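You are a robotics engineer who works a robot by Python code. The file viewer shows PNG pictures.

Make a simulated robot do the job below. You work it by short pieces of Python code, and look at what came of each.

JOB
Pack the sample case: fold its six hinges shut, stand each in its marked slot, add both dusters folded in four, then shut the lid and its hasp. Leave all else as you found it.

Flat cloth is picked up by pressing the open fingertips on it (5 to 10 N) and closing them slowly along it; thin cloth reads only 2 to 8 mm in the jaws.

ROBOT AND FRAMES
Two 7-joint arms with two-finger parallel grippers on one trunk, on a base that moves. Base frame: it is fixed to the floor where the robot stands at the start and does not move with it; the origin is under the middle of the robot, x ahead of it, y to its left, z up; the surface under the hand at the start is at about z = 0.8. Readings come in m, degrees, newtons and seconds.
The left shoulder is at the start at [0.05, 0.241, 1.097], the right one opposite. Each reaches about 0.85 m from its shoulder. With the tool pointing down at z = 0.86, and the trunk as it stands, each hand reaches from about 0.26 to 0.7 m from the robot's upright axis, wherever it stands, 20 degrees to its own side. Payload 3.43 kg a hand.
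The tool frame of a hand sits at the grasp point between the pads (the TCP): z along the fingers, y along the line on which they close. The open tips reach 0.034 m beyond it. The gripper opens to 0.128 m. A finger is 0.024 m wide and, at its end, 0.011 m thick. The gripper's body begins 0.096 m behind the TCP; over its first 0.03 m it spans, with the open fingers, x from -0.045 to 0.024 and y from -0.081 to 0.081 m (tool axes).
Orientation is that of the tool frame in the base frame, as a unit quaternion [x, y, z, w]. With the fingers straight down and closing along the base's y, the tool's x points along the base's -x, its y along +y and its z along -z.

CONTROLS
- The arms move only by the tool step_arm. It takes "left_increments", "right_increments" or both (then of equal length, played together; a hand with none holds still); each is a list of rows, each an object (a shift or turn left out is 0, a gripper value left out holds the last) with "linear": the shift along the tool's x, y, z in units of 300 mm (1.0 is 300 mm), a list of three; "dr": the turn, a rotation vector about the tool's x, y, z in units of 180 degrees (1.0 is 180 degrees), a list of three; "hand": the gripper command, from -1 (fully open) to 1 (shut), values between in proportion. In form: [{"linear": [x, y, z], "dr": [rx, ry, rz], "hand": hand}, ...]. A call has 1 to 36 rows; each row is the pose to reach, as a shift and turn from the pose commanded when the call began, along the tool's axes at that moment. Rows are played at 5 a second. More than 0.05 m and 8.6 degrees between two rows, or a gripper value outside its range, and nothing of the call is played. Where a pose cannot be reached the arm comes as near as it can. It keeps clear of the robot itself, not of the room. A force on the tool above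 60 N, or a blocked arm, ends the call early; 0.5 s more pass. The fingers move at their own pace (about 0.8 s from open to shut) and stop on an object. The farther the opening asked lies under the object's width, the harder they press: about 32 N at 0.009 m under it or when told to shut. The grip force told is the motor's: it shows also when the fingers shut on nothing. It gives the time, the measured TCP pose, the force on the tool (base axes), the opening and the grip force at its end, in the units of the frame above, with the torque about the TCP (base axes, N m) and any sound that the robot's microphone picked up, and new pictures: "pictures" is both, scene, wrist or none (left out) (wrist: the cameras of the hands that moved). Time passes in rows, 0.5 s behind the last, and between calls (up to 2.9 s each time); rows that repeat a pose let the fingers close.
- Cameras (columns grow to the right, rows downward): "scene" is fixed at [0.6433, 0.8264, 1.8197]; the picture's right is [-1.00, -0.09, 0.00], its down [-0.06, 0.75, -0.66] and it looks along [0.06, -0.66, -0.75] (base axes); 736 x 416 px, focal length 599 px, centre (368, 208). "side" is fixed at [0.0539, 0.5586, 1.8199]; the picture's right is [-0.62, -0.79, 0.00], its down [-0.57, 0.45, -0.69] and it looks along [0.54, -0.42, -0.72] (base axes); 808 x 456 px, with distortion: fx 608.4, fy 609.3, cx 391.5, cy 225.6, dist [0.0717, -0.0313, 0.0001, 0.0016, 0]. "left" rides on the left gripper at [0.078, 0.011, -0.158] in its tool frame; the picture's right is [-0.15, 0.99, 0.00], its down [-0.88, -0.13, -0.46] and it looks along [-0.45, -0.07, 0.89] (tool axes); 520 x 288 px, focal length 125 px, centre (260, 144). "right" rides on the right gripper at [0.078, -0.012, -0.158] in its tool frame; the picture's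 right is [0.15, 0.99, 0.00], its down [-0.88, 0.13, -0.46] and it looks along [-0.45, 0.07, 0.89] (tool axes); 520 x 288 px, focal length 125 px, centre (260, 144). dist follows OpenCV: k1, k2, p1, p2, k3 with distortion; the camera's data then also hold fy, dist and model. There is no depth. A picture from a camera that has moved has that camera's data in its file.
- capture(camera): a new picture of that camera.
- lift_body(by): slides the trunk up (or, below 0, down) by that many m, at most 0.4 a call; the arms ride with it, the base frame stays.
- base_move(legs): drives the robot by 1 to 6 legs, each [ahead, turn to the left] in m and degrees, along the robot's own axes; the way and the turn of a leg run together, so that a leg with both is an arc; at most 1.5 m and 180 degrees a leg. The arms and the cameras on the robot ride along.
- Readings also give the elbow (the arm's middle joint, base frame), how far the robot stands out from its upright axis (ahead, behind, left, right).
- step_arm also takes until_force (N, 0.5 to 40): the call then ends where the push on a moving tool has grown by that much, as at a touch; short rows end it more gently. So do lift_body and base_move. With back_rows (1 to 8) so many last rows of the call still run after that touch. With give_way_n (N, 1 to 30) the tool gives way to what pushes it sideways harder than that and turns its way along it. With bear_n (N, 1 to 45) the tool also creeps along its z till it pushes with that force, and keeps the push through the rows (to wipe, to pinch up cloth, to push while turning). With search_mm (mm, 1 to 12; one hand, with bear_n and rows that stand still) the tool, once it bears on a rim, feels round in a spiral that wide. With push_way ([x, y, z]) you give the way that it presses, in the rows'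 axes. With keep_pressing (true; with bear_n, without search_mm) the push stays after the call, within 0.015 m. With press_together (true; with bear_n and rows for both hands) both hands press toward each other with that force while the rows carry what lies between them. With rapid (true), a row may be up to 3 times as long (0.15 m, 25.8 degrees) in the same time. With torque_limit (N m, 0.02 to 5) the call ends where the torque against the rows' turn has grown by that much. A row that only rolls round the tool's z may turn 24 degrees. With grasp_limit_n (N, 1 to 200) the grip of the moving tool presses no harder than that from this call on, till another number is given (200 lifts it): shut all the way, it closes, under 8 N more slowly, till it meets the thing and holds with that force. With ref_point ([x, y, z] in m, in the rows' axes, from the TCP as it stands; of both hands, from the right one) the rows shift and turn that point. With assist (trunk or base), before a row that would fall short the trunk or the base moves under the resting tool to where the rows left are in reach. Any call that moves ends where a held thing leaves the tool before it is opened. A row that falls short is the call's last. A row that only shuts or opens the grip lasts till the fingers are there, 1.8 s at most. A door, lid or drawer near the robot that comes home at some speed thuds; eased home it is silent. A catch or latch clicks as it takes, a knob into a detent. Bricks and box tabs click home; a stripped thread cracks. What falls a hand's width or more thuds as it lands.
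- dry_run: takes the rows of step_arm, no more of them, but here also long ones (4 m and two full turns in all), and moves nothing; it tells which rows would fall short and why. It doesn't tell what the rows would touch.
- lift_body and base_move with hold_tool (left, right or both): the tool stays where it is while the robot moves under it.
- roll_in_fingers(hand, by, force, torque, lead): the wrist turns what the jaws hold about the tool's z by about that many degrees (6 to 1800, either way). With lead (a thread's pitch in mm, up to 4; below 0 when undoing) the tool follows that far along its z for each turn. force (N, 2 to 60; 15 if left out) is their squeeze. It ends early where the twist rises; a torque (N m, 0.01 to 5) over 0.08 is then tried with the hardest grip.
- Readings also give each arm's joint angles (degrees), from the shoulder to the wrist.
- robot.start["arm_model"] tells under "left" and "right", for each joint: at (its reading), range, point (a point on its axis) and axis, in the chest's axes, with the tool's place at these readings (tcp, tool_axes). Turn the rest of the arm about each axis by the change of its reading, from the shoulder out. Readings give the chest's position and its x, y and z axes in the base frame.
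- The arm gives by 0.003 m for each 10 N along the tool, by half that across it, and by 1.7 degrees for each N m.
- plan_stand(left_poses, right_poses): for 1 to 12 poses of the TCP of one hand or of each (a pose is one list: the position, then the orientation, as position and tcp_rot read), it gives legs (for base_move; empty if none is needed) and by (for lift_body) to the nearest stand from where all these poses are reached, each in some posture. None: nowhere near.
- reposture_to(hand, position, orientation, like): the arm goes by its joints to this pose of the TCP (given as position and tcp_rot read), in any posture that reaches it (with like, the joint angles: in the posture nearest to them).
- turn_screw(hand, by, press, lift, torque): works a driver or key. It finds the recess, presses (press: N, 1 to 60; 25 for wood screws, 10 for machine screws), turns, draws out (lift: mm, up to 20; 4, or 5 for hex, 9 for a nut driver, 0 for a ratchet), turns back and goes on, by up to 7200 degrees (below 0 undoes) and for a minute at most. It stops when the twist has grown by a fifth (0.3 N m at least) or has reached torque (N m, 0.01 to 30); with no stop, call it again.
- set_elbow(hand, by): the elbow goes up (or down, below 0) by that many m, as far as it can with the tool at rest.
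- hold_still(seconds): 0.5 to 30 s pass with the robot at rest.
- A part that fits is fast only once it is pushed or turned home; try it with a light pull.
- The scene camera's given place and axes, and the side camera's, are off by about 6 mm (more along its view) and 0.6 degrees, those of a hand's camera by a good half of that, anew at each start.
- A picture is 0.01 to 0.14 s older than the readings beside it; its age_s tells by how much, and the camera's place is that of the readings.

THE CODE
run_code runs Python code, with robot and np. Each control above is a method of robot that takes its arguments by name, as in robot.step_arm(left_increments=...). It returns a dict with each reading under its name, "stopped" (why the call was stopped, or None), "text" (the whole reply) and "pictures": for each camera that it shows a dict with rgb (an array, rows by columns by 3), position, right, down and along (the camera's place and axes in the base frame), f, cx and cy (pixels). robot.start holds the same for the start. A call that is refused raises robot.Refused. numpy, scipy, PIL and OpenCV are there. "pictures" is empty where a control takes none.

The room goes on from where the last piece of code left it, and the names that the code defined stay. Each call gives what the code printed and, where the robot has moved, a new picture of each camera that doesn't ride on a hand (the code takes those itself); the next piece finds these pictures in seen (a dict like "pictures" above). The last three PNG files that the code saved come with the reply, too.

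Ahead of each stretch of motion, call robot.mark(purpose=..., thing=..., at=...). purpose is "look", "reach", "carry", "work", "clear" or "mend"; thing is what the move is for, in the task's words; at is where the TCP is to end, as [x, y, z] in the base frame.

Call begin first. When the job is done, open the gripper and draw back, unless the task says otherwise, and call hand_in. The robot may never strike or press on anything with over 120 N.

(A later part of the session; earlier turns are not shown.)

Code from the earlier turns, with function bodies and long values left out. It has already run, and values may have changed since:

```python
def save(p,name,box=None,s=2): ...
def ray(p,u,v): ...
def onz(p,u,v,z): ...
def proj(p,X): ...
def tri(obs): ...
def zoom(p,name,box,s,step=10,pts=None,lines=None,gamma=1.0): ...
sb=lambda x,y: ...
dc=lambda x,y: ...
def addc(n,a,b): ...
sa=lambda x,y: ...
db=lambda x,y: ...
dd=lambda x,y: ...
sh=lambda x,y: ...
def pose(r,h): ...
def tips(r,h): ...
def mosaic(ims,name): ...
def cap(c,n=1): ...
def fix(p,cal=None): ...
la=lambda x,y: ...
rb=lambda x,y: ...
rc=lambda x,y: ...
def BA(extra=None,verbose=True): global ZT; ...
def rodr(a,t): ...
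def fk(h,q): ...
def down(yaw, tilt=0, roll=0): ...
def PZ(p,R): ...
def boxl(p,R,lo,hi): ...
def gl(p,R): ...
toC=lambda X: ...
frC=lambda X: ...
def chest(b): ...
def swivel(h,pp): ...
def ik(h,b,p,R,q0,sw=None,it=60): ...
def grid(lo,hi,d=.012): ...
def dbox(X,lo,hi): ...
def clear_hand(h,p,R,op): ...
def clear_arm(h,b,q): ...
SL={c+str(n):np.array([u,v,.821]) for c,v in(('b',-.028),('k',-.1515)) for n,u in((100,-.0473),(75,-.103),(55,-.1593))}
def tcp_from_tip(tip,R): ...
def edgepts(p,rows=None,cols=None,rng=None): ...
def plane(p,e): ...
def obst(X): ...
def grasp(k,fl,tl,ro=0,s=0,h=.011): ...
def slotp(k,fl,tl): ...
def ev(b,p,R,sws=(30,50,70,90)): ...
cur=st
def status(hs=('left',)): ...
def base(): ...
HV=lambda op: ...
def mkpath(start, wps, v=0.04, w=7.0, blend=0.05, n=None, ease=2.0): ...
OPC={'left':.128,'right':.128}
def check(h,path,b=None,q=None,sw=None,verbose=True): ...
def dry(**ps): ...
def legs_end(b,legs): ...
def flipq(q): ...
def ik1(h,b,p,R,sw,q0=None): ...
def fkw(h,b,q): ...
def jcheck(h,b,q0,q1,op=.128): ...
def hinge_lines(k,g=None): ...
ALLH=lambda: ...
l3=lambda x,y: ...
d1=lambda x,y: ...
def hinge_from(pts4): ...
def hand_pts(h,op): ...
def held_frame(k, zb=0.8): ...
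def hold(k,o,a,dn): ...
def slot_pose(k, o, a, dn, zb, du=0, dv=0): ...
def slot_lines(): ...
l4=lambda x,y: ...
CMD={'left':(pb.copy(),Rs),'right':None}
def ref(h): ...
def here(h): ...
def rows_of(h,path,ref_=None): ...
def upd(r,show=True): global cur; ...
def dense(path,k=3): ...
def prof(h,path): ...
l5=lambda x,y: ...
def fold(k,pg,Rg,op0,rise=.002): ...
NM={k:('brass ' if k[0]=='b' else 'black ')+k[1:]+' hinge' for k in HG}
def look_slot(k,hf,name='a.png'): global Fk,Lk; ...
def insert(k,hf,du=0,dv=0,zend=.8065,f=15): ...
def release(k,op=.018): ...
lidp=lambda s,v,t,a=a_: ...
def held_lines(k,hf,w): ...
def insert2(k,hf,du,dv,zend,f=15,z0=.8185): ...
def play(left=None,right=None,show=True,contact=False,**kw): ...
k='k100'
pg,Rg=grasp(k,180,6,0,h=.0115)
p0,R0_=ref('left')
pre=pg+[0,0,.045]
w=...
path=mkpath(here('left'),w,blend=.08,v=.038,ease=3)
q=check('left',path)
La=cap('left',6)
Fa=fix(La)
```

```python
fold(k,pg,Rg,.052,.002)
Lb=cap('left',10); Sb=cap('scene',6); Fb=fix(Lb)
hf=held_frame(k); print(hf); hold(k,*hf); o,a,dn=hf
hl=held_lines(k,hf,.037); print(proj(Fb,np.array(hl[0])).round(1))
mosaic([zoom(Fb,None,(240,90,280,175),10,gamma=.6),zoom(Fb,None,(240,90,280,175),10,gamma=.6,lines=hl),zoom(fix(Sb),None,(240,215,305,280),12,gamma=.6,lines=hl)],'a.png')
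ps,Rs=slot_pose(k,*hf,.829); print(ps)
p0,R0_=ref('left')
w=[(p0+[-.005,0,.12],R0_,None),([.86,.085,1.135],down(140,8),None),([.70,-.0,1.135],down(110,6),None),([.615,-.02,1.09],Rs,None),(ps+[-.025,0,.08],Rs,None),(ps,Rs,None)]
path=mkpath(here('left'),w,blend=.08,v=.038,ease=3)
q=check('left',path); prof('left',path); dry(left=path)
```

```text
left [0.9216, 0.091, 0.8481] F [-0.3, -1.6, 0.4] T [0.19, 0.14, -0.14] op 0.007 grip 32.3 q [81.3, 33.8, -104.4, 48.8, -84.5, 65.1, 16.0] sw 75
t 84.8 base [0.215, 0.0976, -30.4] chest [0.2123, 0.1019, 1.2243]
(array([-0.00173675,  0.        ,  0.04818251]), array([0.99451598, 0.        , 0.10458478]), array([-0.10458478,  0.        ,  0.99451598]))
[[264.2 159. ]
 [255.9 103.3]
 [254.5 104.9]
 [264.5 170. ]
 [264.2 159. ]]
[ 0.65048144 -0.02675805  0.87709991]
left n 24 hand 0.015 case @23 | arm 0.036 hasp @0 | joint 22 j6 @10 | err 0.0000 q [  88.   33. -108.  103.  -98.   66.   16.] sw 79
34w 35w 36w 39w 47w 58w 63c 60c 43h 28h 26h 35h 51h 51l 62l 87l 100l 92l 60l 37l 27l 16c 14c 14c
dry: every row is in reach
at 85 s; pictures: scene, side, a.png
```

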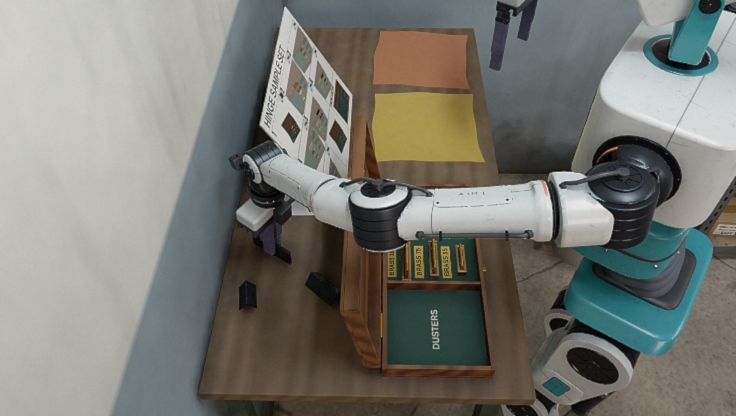

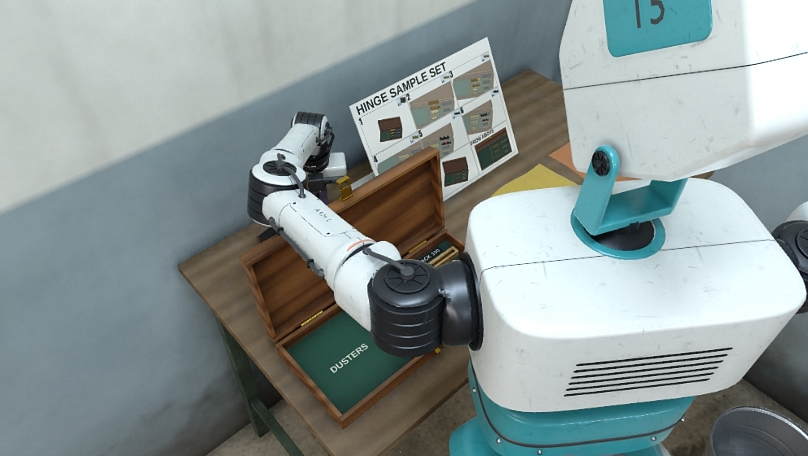

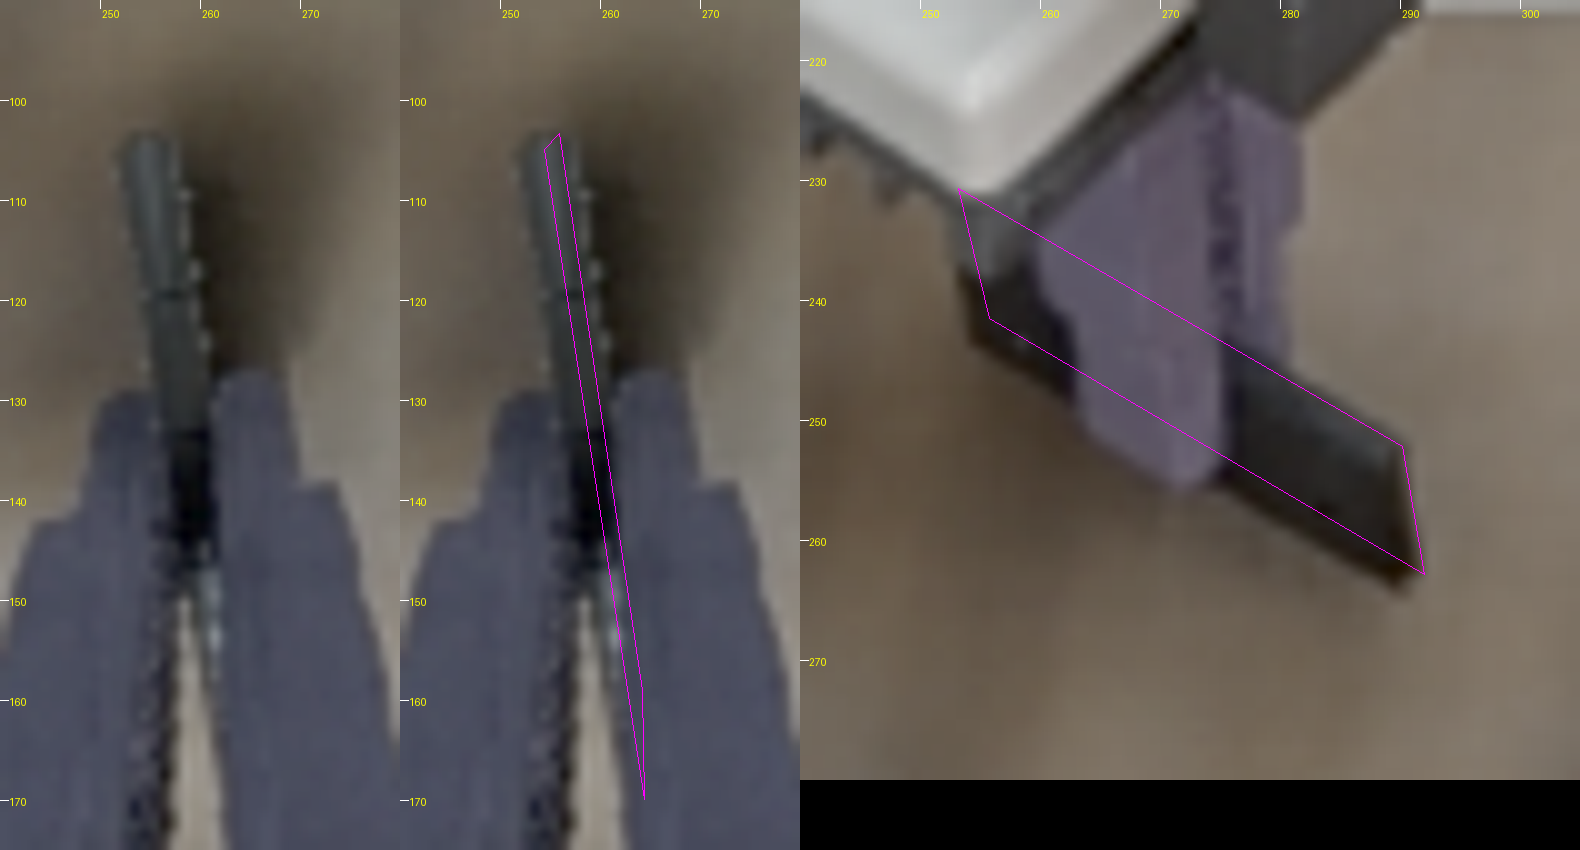

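```python
w=[(p0+[-.005,0,.12],R0_,None),([.865,.075,1.14],down(140,8),None),([.70,-.0,1.14],down(110,6),None),([.615,-.02,1.09],Rs,None),(ps+[-.025,0,.08],Rs,None),(ps,Rs,None)]
path=mkpath(here('left'),w,blend=.08,v=.038,ease=3); check('left',path)
robot.mark(purpose='carry',thing=NM[k],at=(ps-[0,0,.022]).tolist())
play(left=path); status()
look_slot(k,hf)
def look_scene(k,hf,w):
    Sb=fix(cap('scene',8)); hl=held_lines(k,hf,w)+slot_lines(); u,v=proj(Sb,frC(SL[k]))[0].astype(int); box=(u-20,v-35,u+20,v+30)
    mosaic([zoom(Sb,None,box,15,gamma=.6,step=5),zoom(Sb,None,box,15,gamma=.6,lines=hl,step=5)],'c.png')
look_scene(k,hf,.037)
```

```text
left n 25 hand 0.015 case @24 | arm 0.036 hasp @0 | joint 21 j6 @11 | err 0.0000 q [  88.   33. -108.  103.  -98.   66.   16.] sw 79
left [0.6511, -0.0273, 0.8761] F [-0.3, -1.9, 1.6] T [0.35, 0.0, 0.03] op 0.007 grip 32.0 q [88.4, 32.3, -108.6, 102.8, -97.8, 65.7, 16.3] sw 78
t 90.1 base [0.215, 0.0976, -30.4] chest [0.2123, 0.1019, 1.2227]
(236, 77, 276, 147)
at 90 s; pictures: scene, side, a.png, b.png, c.png
```

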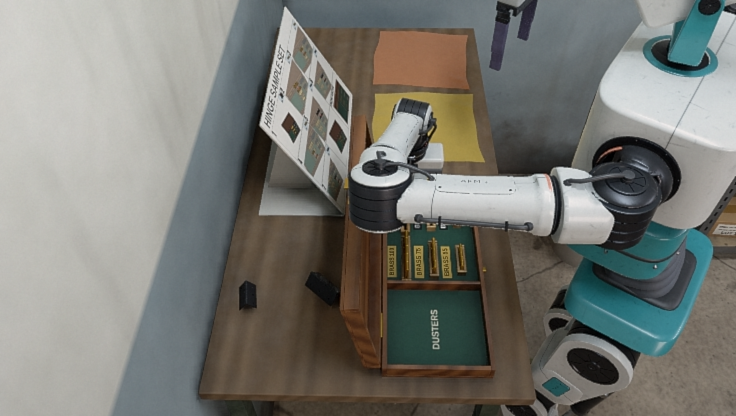

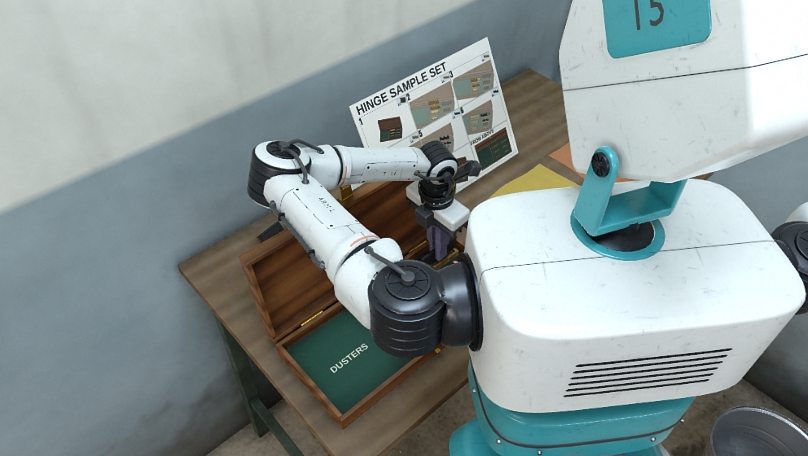

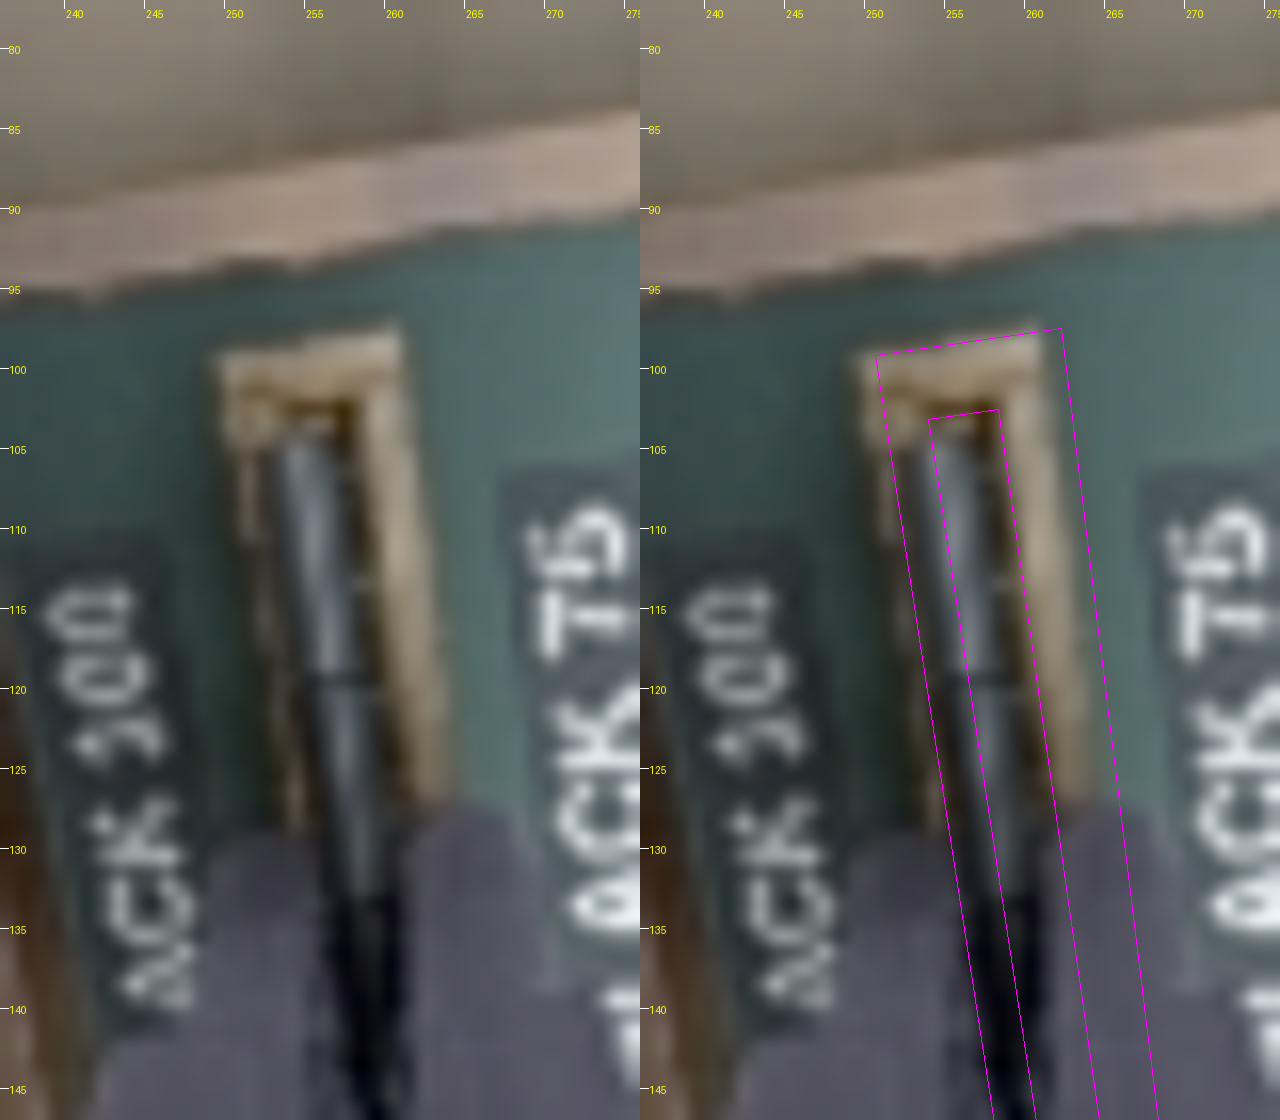

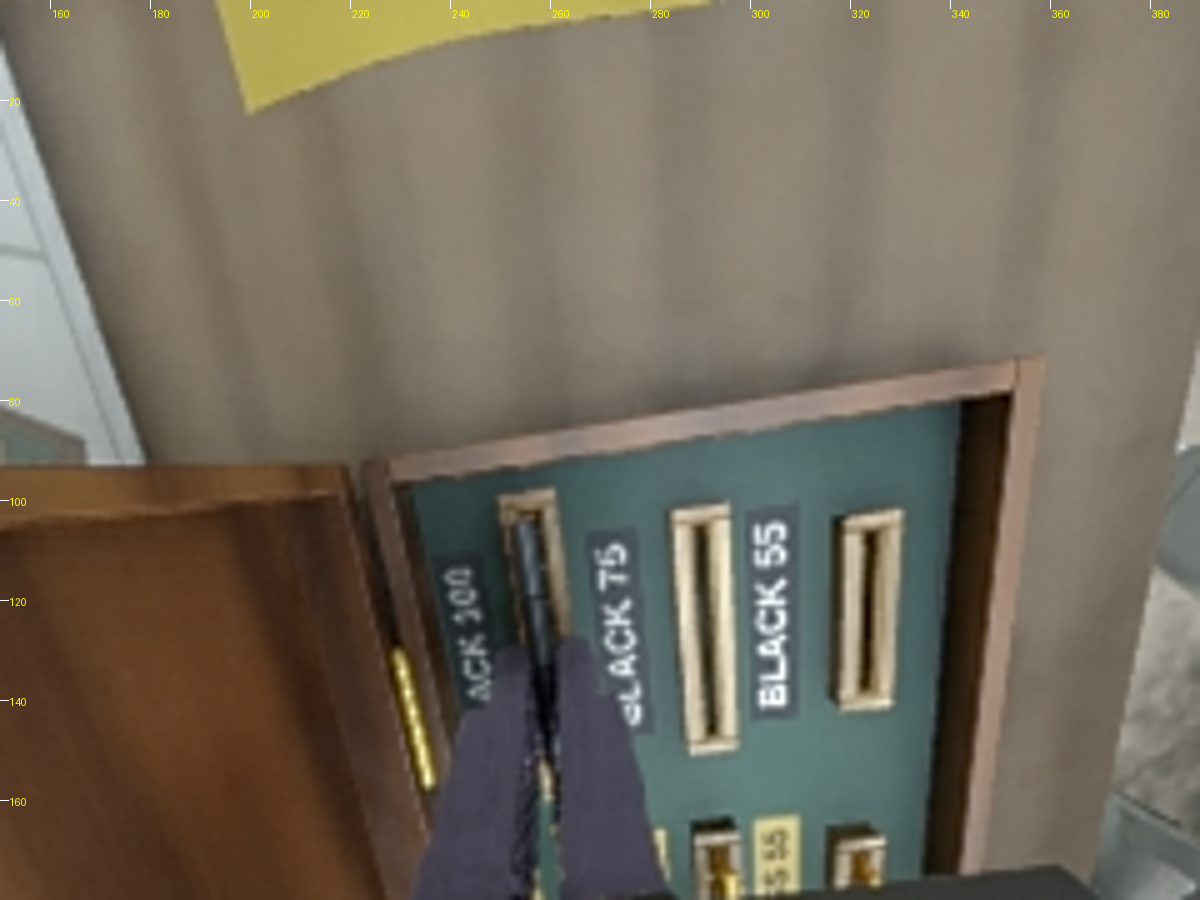

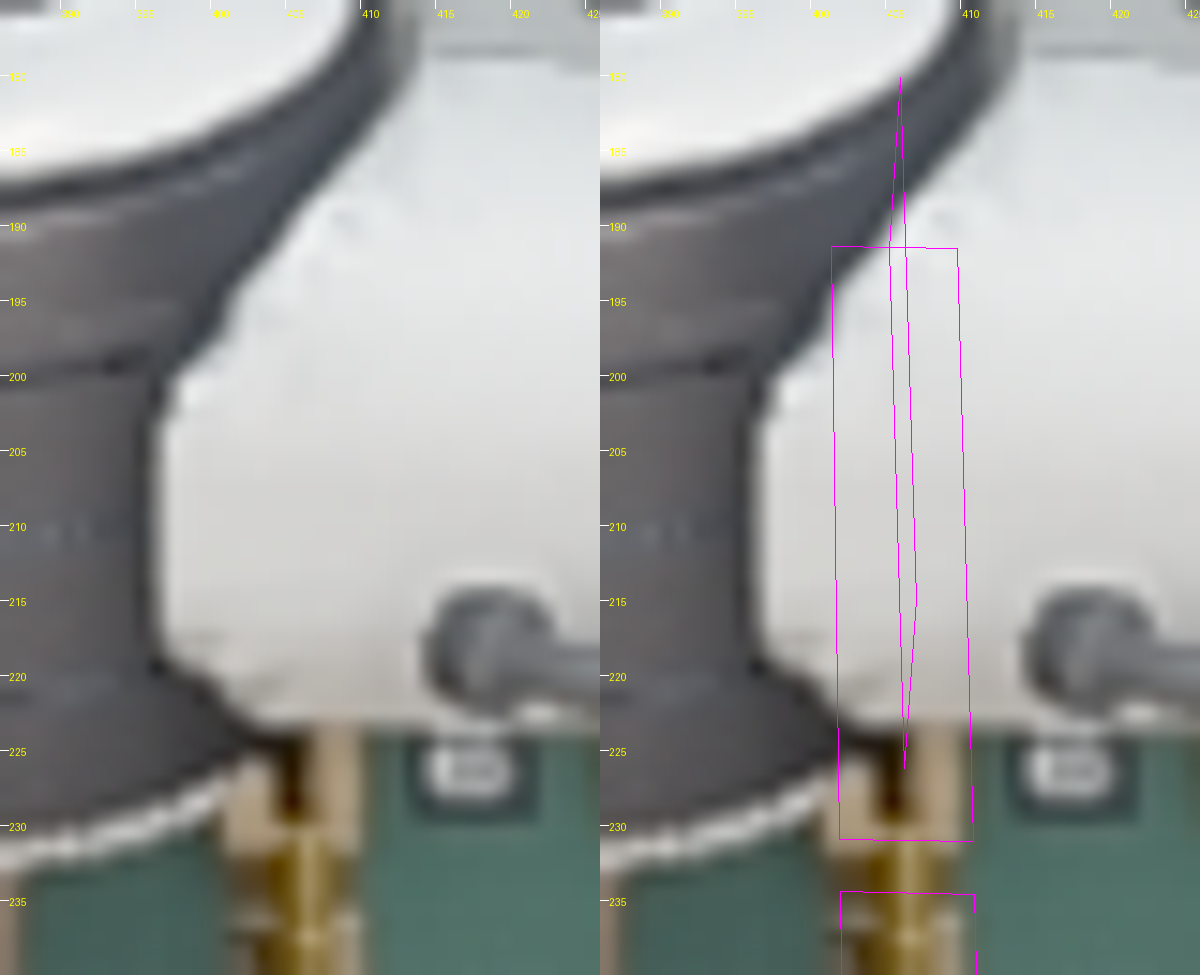

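```python
insert(k,hf,.0003,.0015,.8062,15)
```

```text
left [0.6509, -0.0257, 0.856] F [-2.0, -0.8, 7.7] T [0.24, -0.12, 0.15] op 0.007 grip 31.9 q [86.1, 31.9, -109.5, 101.4, -99.6, 63.9, 15.9] sw 78
t 92.1 base [0.215, 0.0976, -30.4] chest [0.212, 0.102, 1.2228]
bottom [5.000e-04 1.000e-03 8.079e-01]
at 92 s; pictures: scene, side, a.png
```

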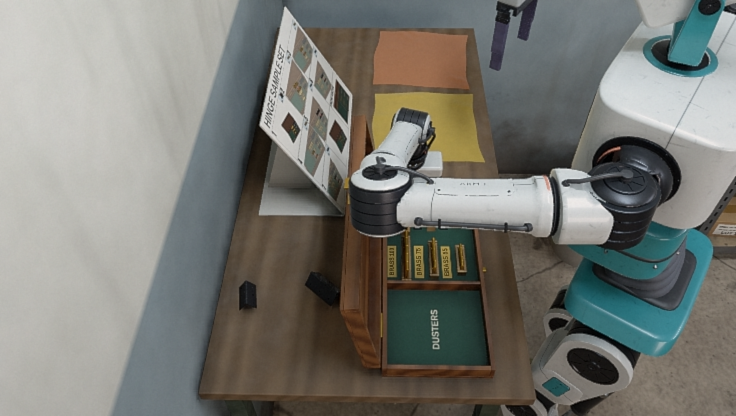

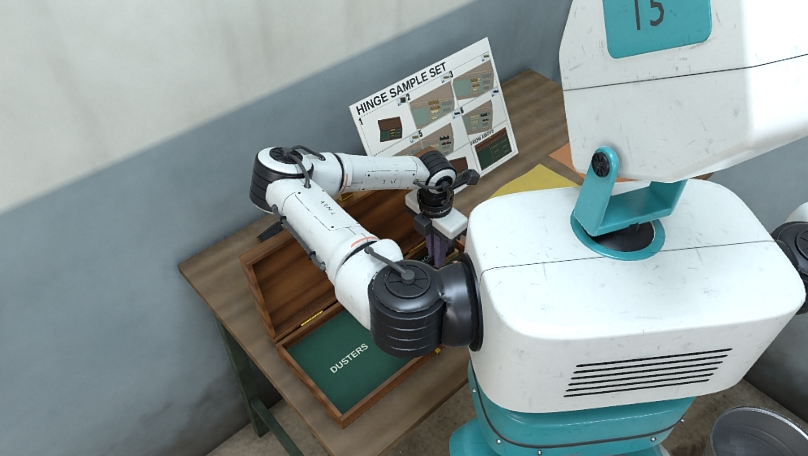

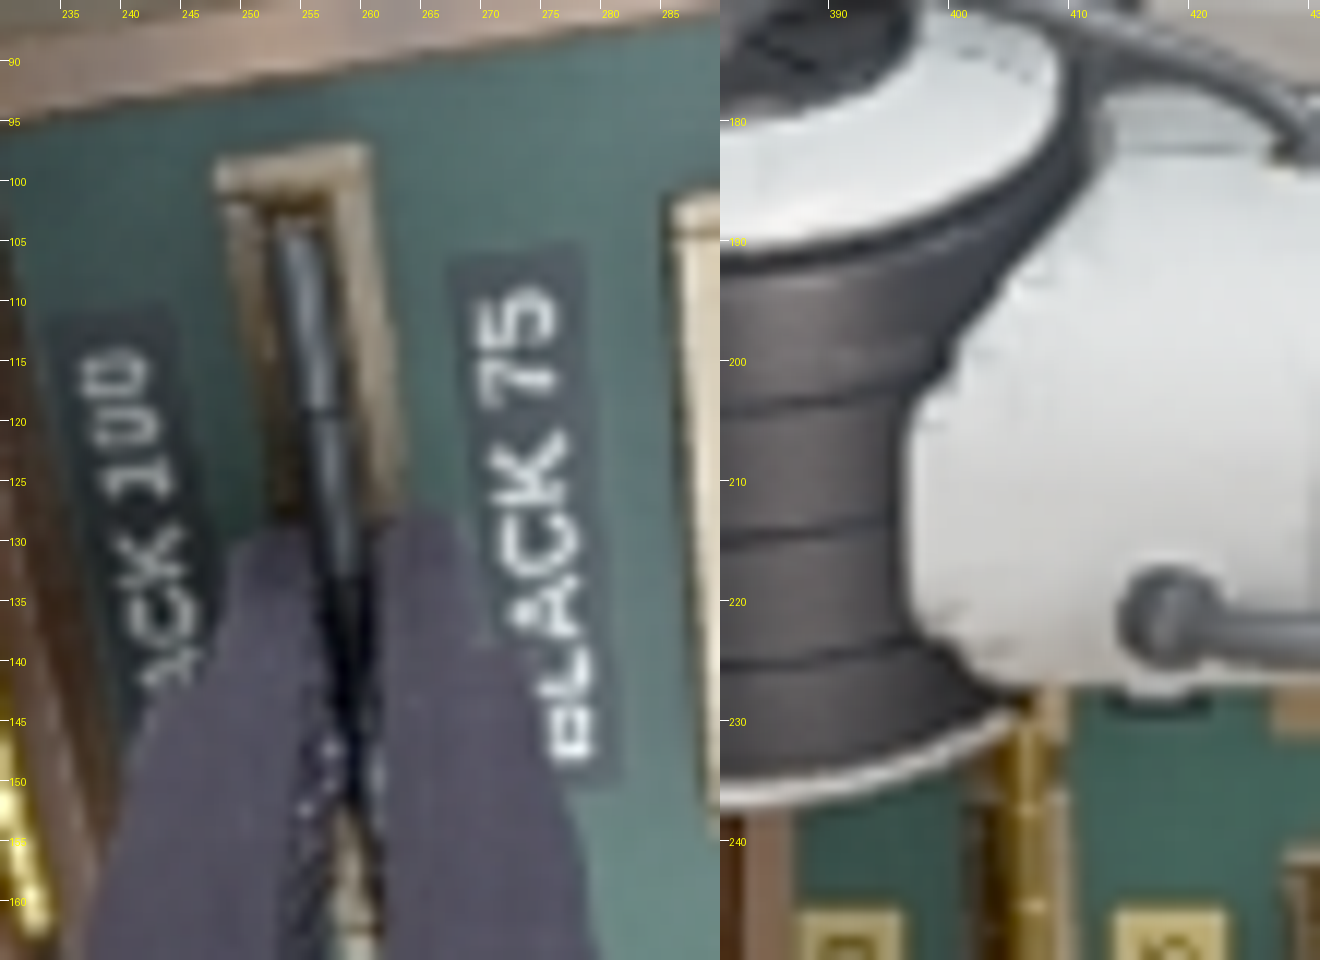

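```python
release(k,.02)
k='k75'
pg,Rg=grasp(k,180,-15,0,h=.0098); print(pg,clear_hand('left',pg,Rg,.044))
p0,R0_=ref('left')
w=[(p0+[0,0,.033],R0_,.02),(p0+[-.03,.005,.12],R0_,.03),([.62,.04,1.145],down(105,3),.04),([.84,.135,1.15],down(135,-3),.046),(pg-Rg.apply([0,0,.15]),Rg,.046),(pg,Rg,.044)]
path=mkpath(here('left'),w,blend=.08,v=.038,ease=3)
q=check('left',path); prof('left',path); dry(left=path)
```

```text
left [0.651, -0.027, 0.856] F [-1.4, -1.5, 3.1] T [0.11, -0.14, 0.03] op 0.0199 grip 0.0 q [86.1, 31.7, -109.4, 101.2, -99.6, 63.9, 15.9] sw 78
t 93.0 base [0.215, 0.0976, -30.4] chest [0.2122, 0.1019, 1.2227]
[0.81123437 0.16638227 0.84574731] (np.float64(0.02760889452782854), 'lid')
left n 26 hand 0.017 lid @1 | arm 0.030 hasp @25 | joint 11 j6 @15 | err 0.0001 q [  84.   43. -110.   68.  -80.   81.   15.] sw 72
17l 16l 23l 37l 61l 77l 80l 82l 84l 66h 44h 35h 35h 34h 28h 29h 35h 40h 40h 39h 34h 29l 28l 27l 27l 27l
dry: every row is in reach
at 93 s; pictures: scene, side, a.png
```

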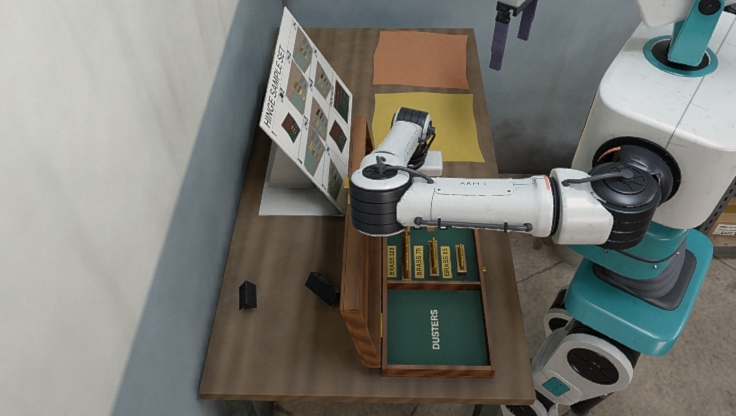

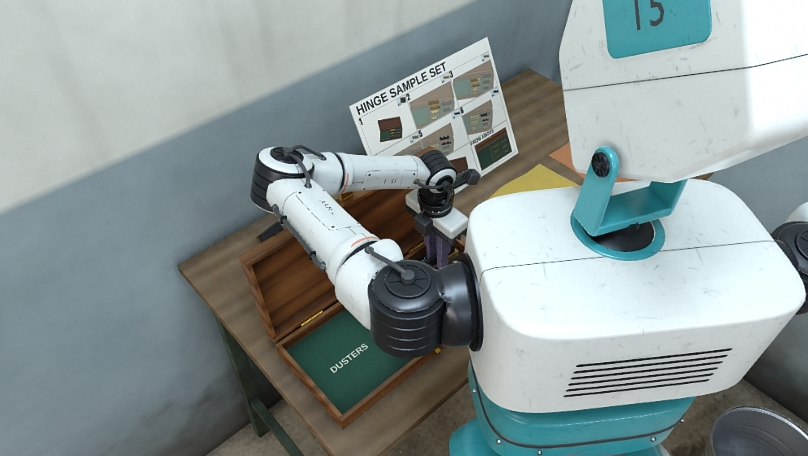

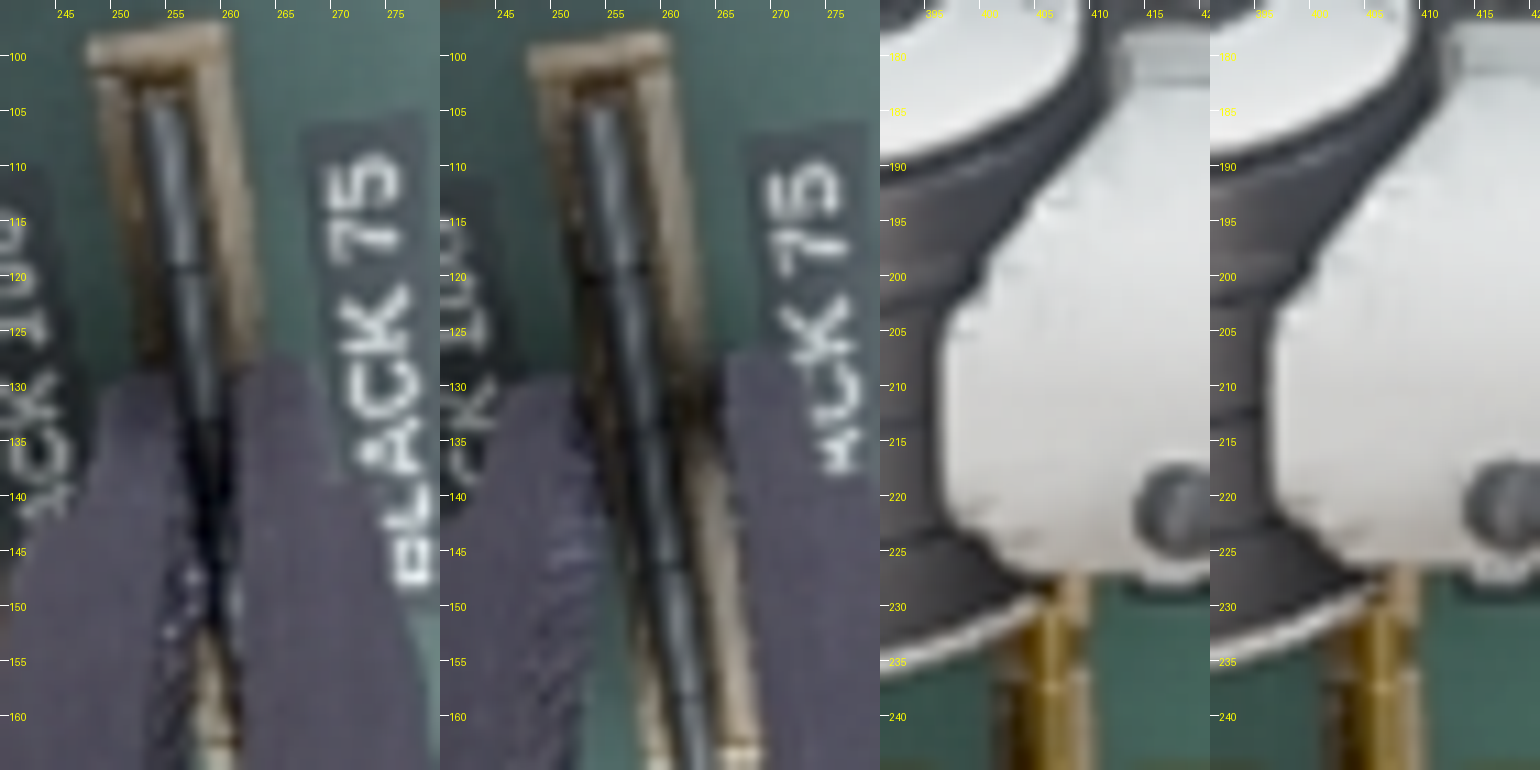

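```python
robot.mark(purpose='reach',thing=NM[k],at=pg.tolist())
play(left=path); status()
La=cap('left',6); Fa=fix(La)
mosaic([zoom(Fa,None,(225,85,295,175),10,gamma=.6),zoom(Fa,None,(225,85,295,175),10,gamma=.6,lines=hinge_lines(k))],'a.png')
```

```text
left [0.811, 0.1663, 0.8457] F [-0.2, -1.9, 1.0] T [0.25, -0.19, 0.16] op 0.0433 grip 0.2 q [83.8, 43.3, -109.2, 67.3, -80.8, 81.2, 14.8] sw 72
t 98.6 base [0.215, 0.0976, -30.4] chest [0.2122, 0.1019, 1.2237]
at 99 s; pictures: scene, side, a.png
```

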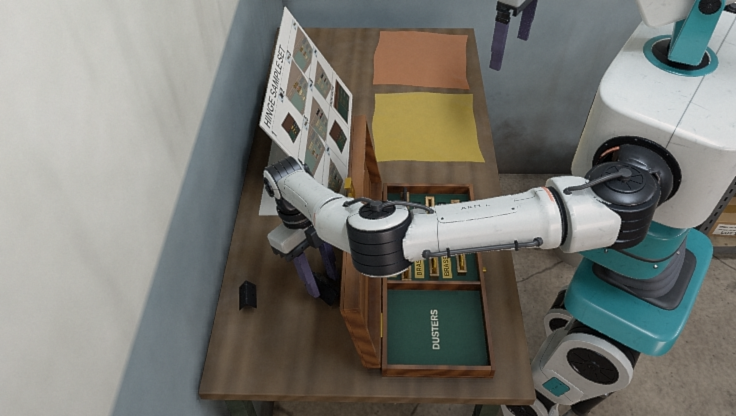

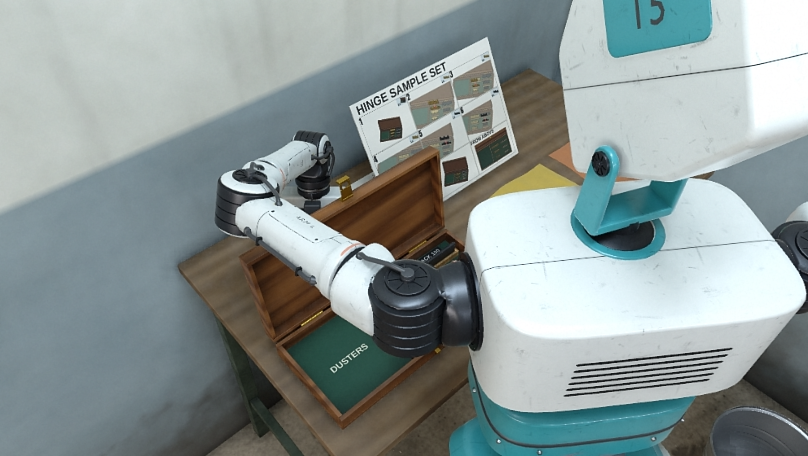

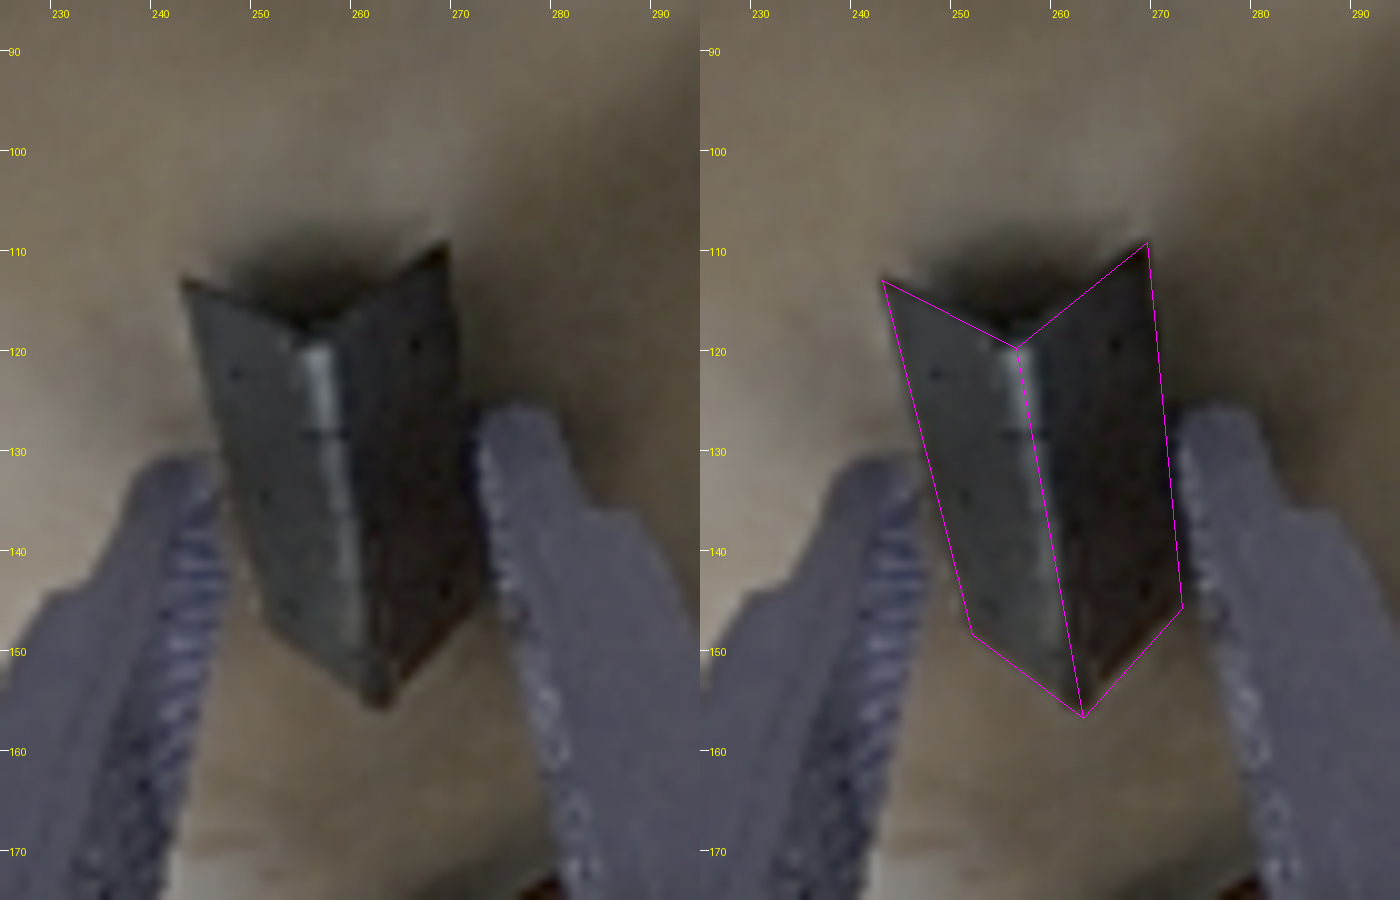

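```python
fold(k,pg,Rg,.044,.002)
Lb=cap('left',10); Sb=cap('scene',6); Fb=fix(Lb)
hf=held_frame(k); print(hf); hold(k,*hf); o,a,dn=hf
hl=held_lines(k,hf,.031); print(proj(Fb,np.array(hl[0])).round(1))
mosaic([zoom(Fb,None,(240,90,280,175),10,gamma=.6),zoom(Fb,None,(240,90,280,175),10,gamma=.6,lines=hl),zoom(fix(Sb),None,(290,250,355,315),12,gamma=.6,lines=hl)],'a.png')
ps,Rs=slot_pose(k,*hf,.829,.0005,.001); print(ps)
p0,R0_=ref('left')
w=[(p0-R0_.apply([0,0,.15]),R0_,None),([.85,.085,1.14],down(135,-3),None),([.66,-.02,1.14],down(105,-5),None),(ps+[0,0,.1],Rs,None),(ps,Rs,None)]
path=mkpath(here('left'),w,blend=.08,v=.038,ease=3)
q=check('left',path); prof('left',path); dry(left=path)
```

```text
left [0.8107, 0.1665, 0.8474] F [-0.6, -1.5, 0.5] T [0.18, -0.12, 0.0] op 0.0059 grip 32.2 q [84.0, 43.5, -109.2, 67.6, -80.8, 81.4, 14.9] sw 72
t 101.4 base [0.215, 0.0976, -30.4] chest [0.2123, 0.1019, 1.2236]
(array([0.00440421, 0.        , 0.04792027]), array([ 0.96506463,  0.        , -0.26201196]), array([ 0.26201196, -0.        ,  0.96506463]))
[[262.7 146.1]
 [256.4 110.2]
 [256.6 121.2]
 [263.6 158.4]
 [262.7 146.1]]
[ 0.59601004 -0.04063728  0.87640011]
left n 25 hand 0.027 lid @0 | arm 0.033 hasp @0 | joint 12 j6 @10 | err 0.0000 q [  89.   12. -110.   89.  -86.   84.   20.] sw 76
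27l 27l 28l 31l 40h 50h 47h 46h 41h 33h 31h 34h 48h 56l 65l 71l 80l 90l 90l 75l 68c 40c 29c 28c 28c
dry: every row is in reach
at 101 s; pictures: scene, side, a.png
```

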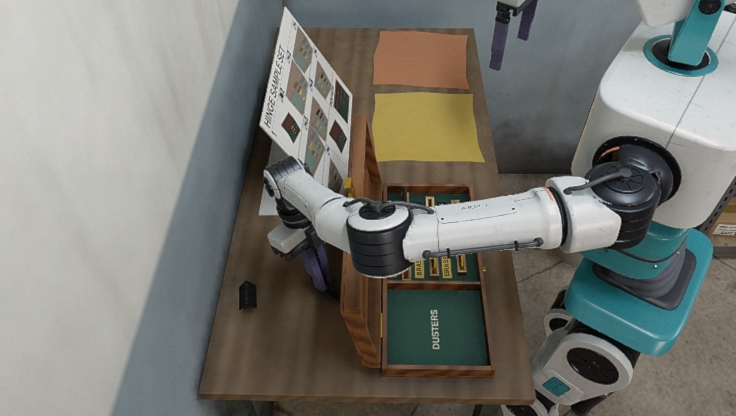

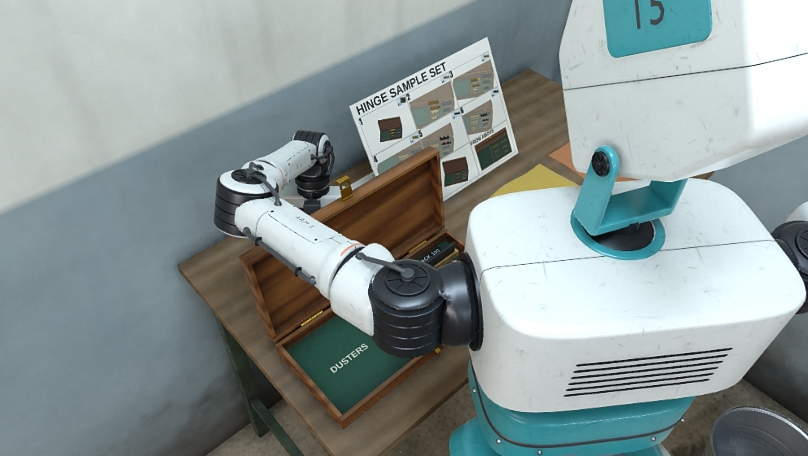

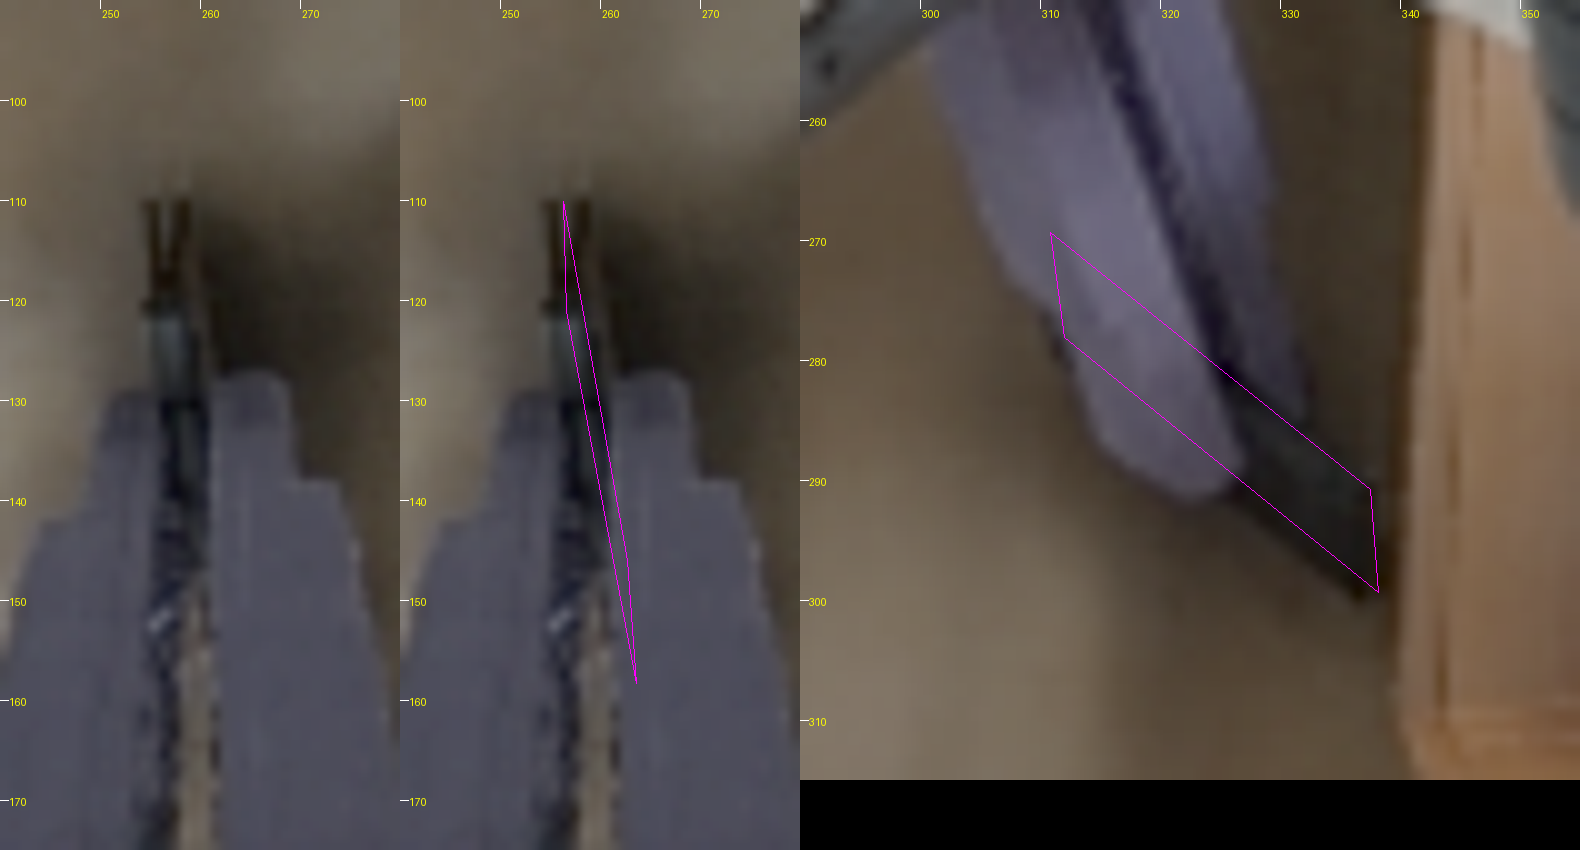

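```python
robot.mark(purpose='carry',thing=NM[k],at=(ps-[0,0,.02]).tolist())
play(left=path); status()
p,R=pose(cur,'left'); print('bottom',(toC(p+R.apply(hf[0]))-SL[k]+[0,0,.821]).round(4))
look_slot(k,hf); look_scene(k,hf,.031)
```

```text
left off target by [ 0.0003 -0.0011 -0.0011] 0.3
left [0.5963, -0.0417, 0.8753] F [0.4, -1.7, 1.3] T [0.2, 0.14, 0.2] op 0.0059 grip 32.0 q [88.6, 11.5, -110.4, 88.3, -85.5, 83.8, 19.6] sw 76
t 106.8 base [0.215, 0.0976, -30.4] chest [0.2123, 0.102, 1.2239]
bottom [8.000e-04 1.000e-04 8.279e-01]
(236, 84, 276, 154)
at 107 s; pictures: scene, side, a.png, b.png, c.png
```

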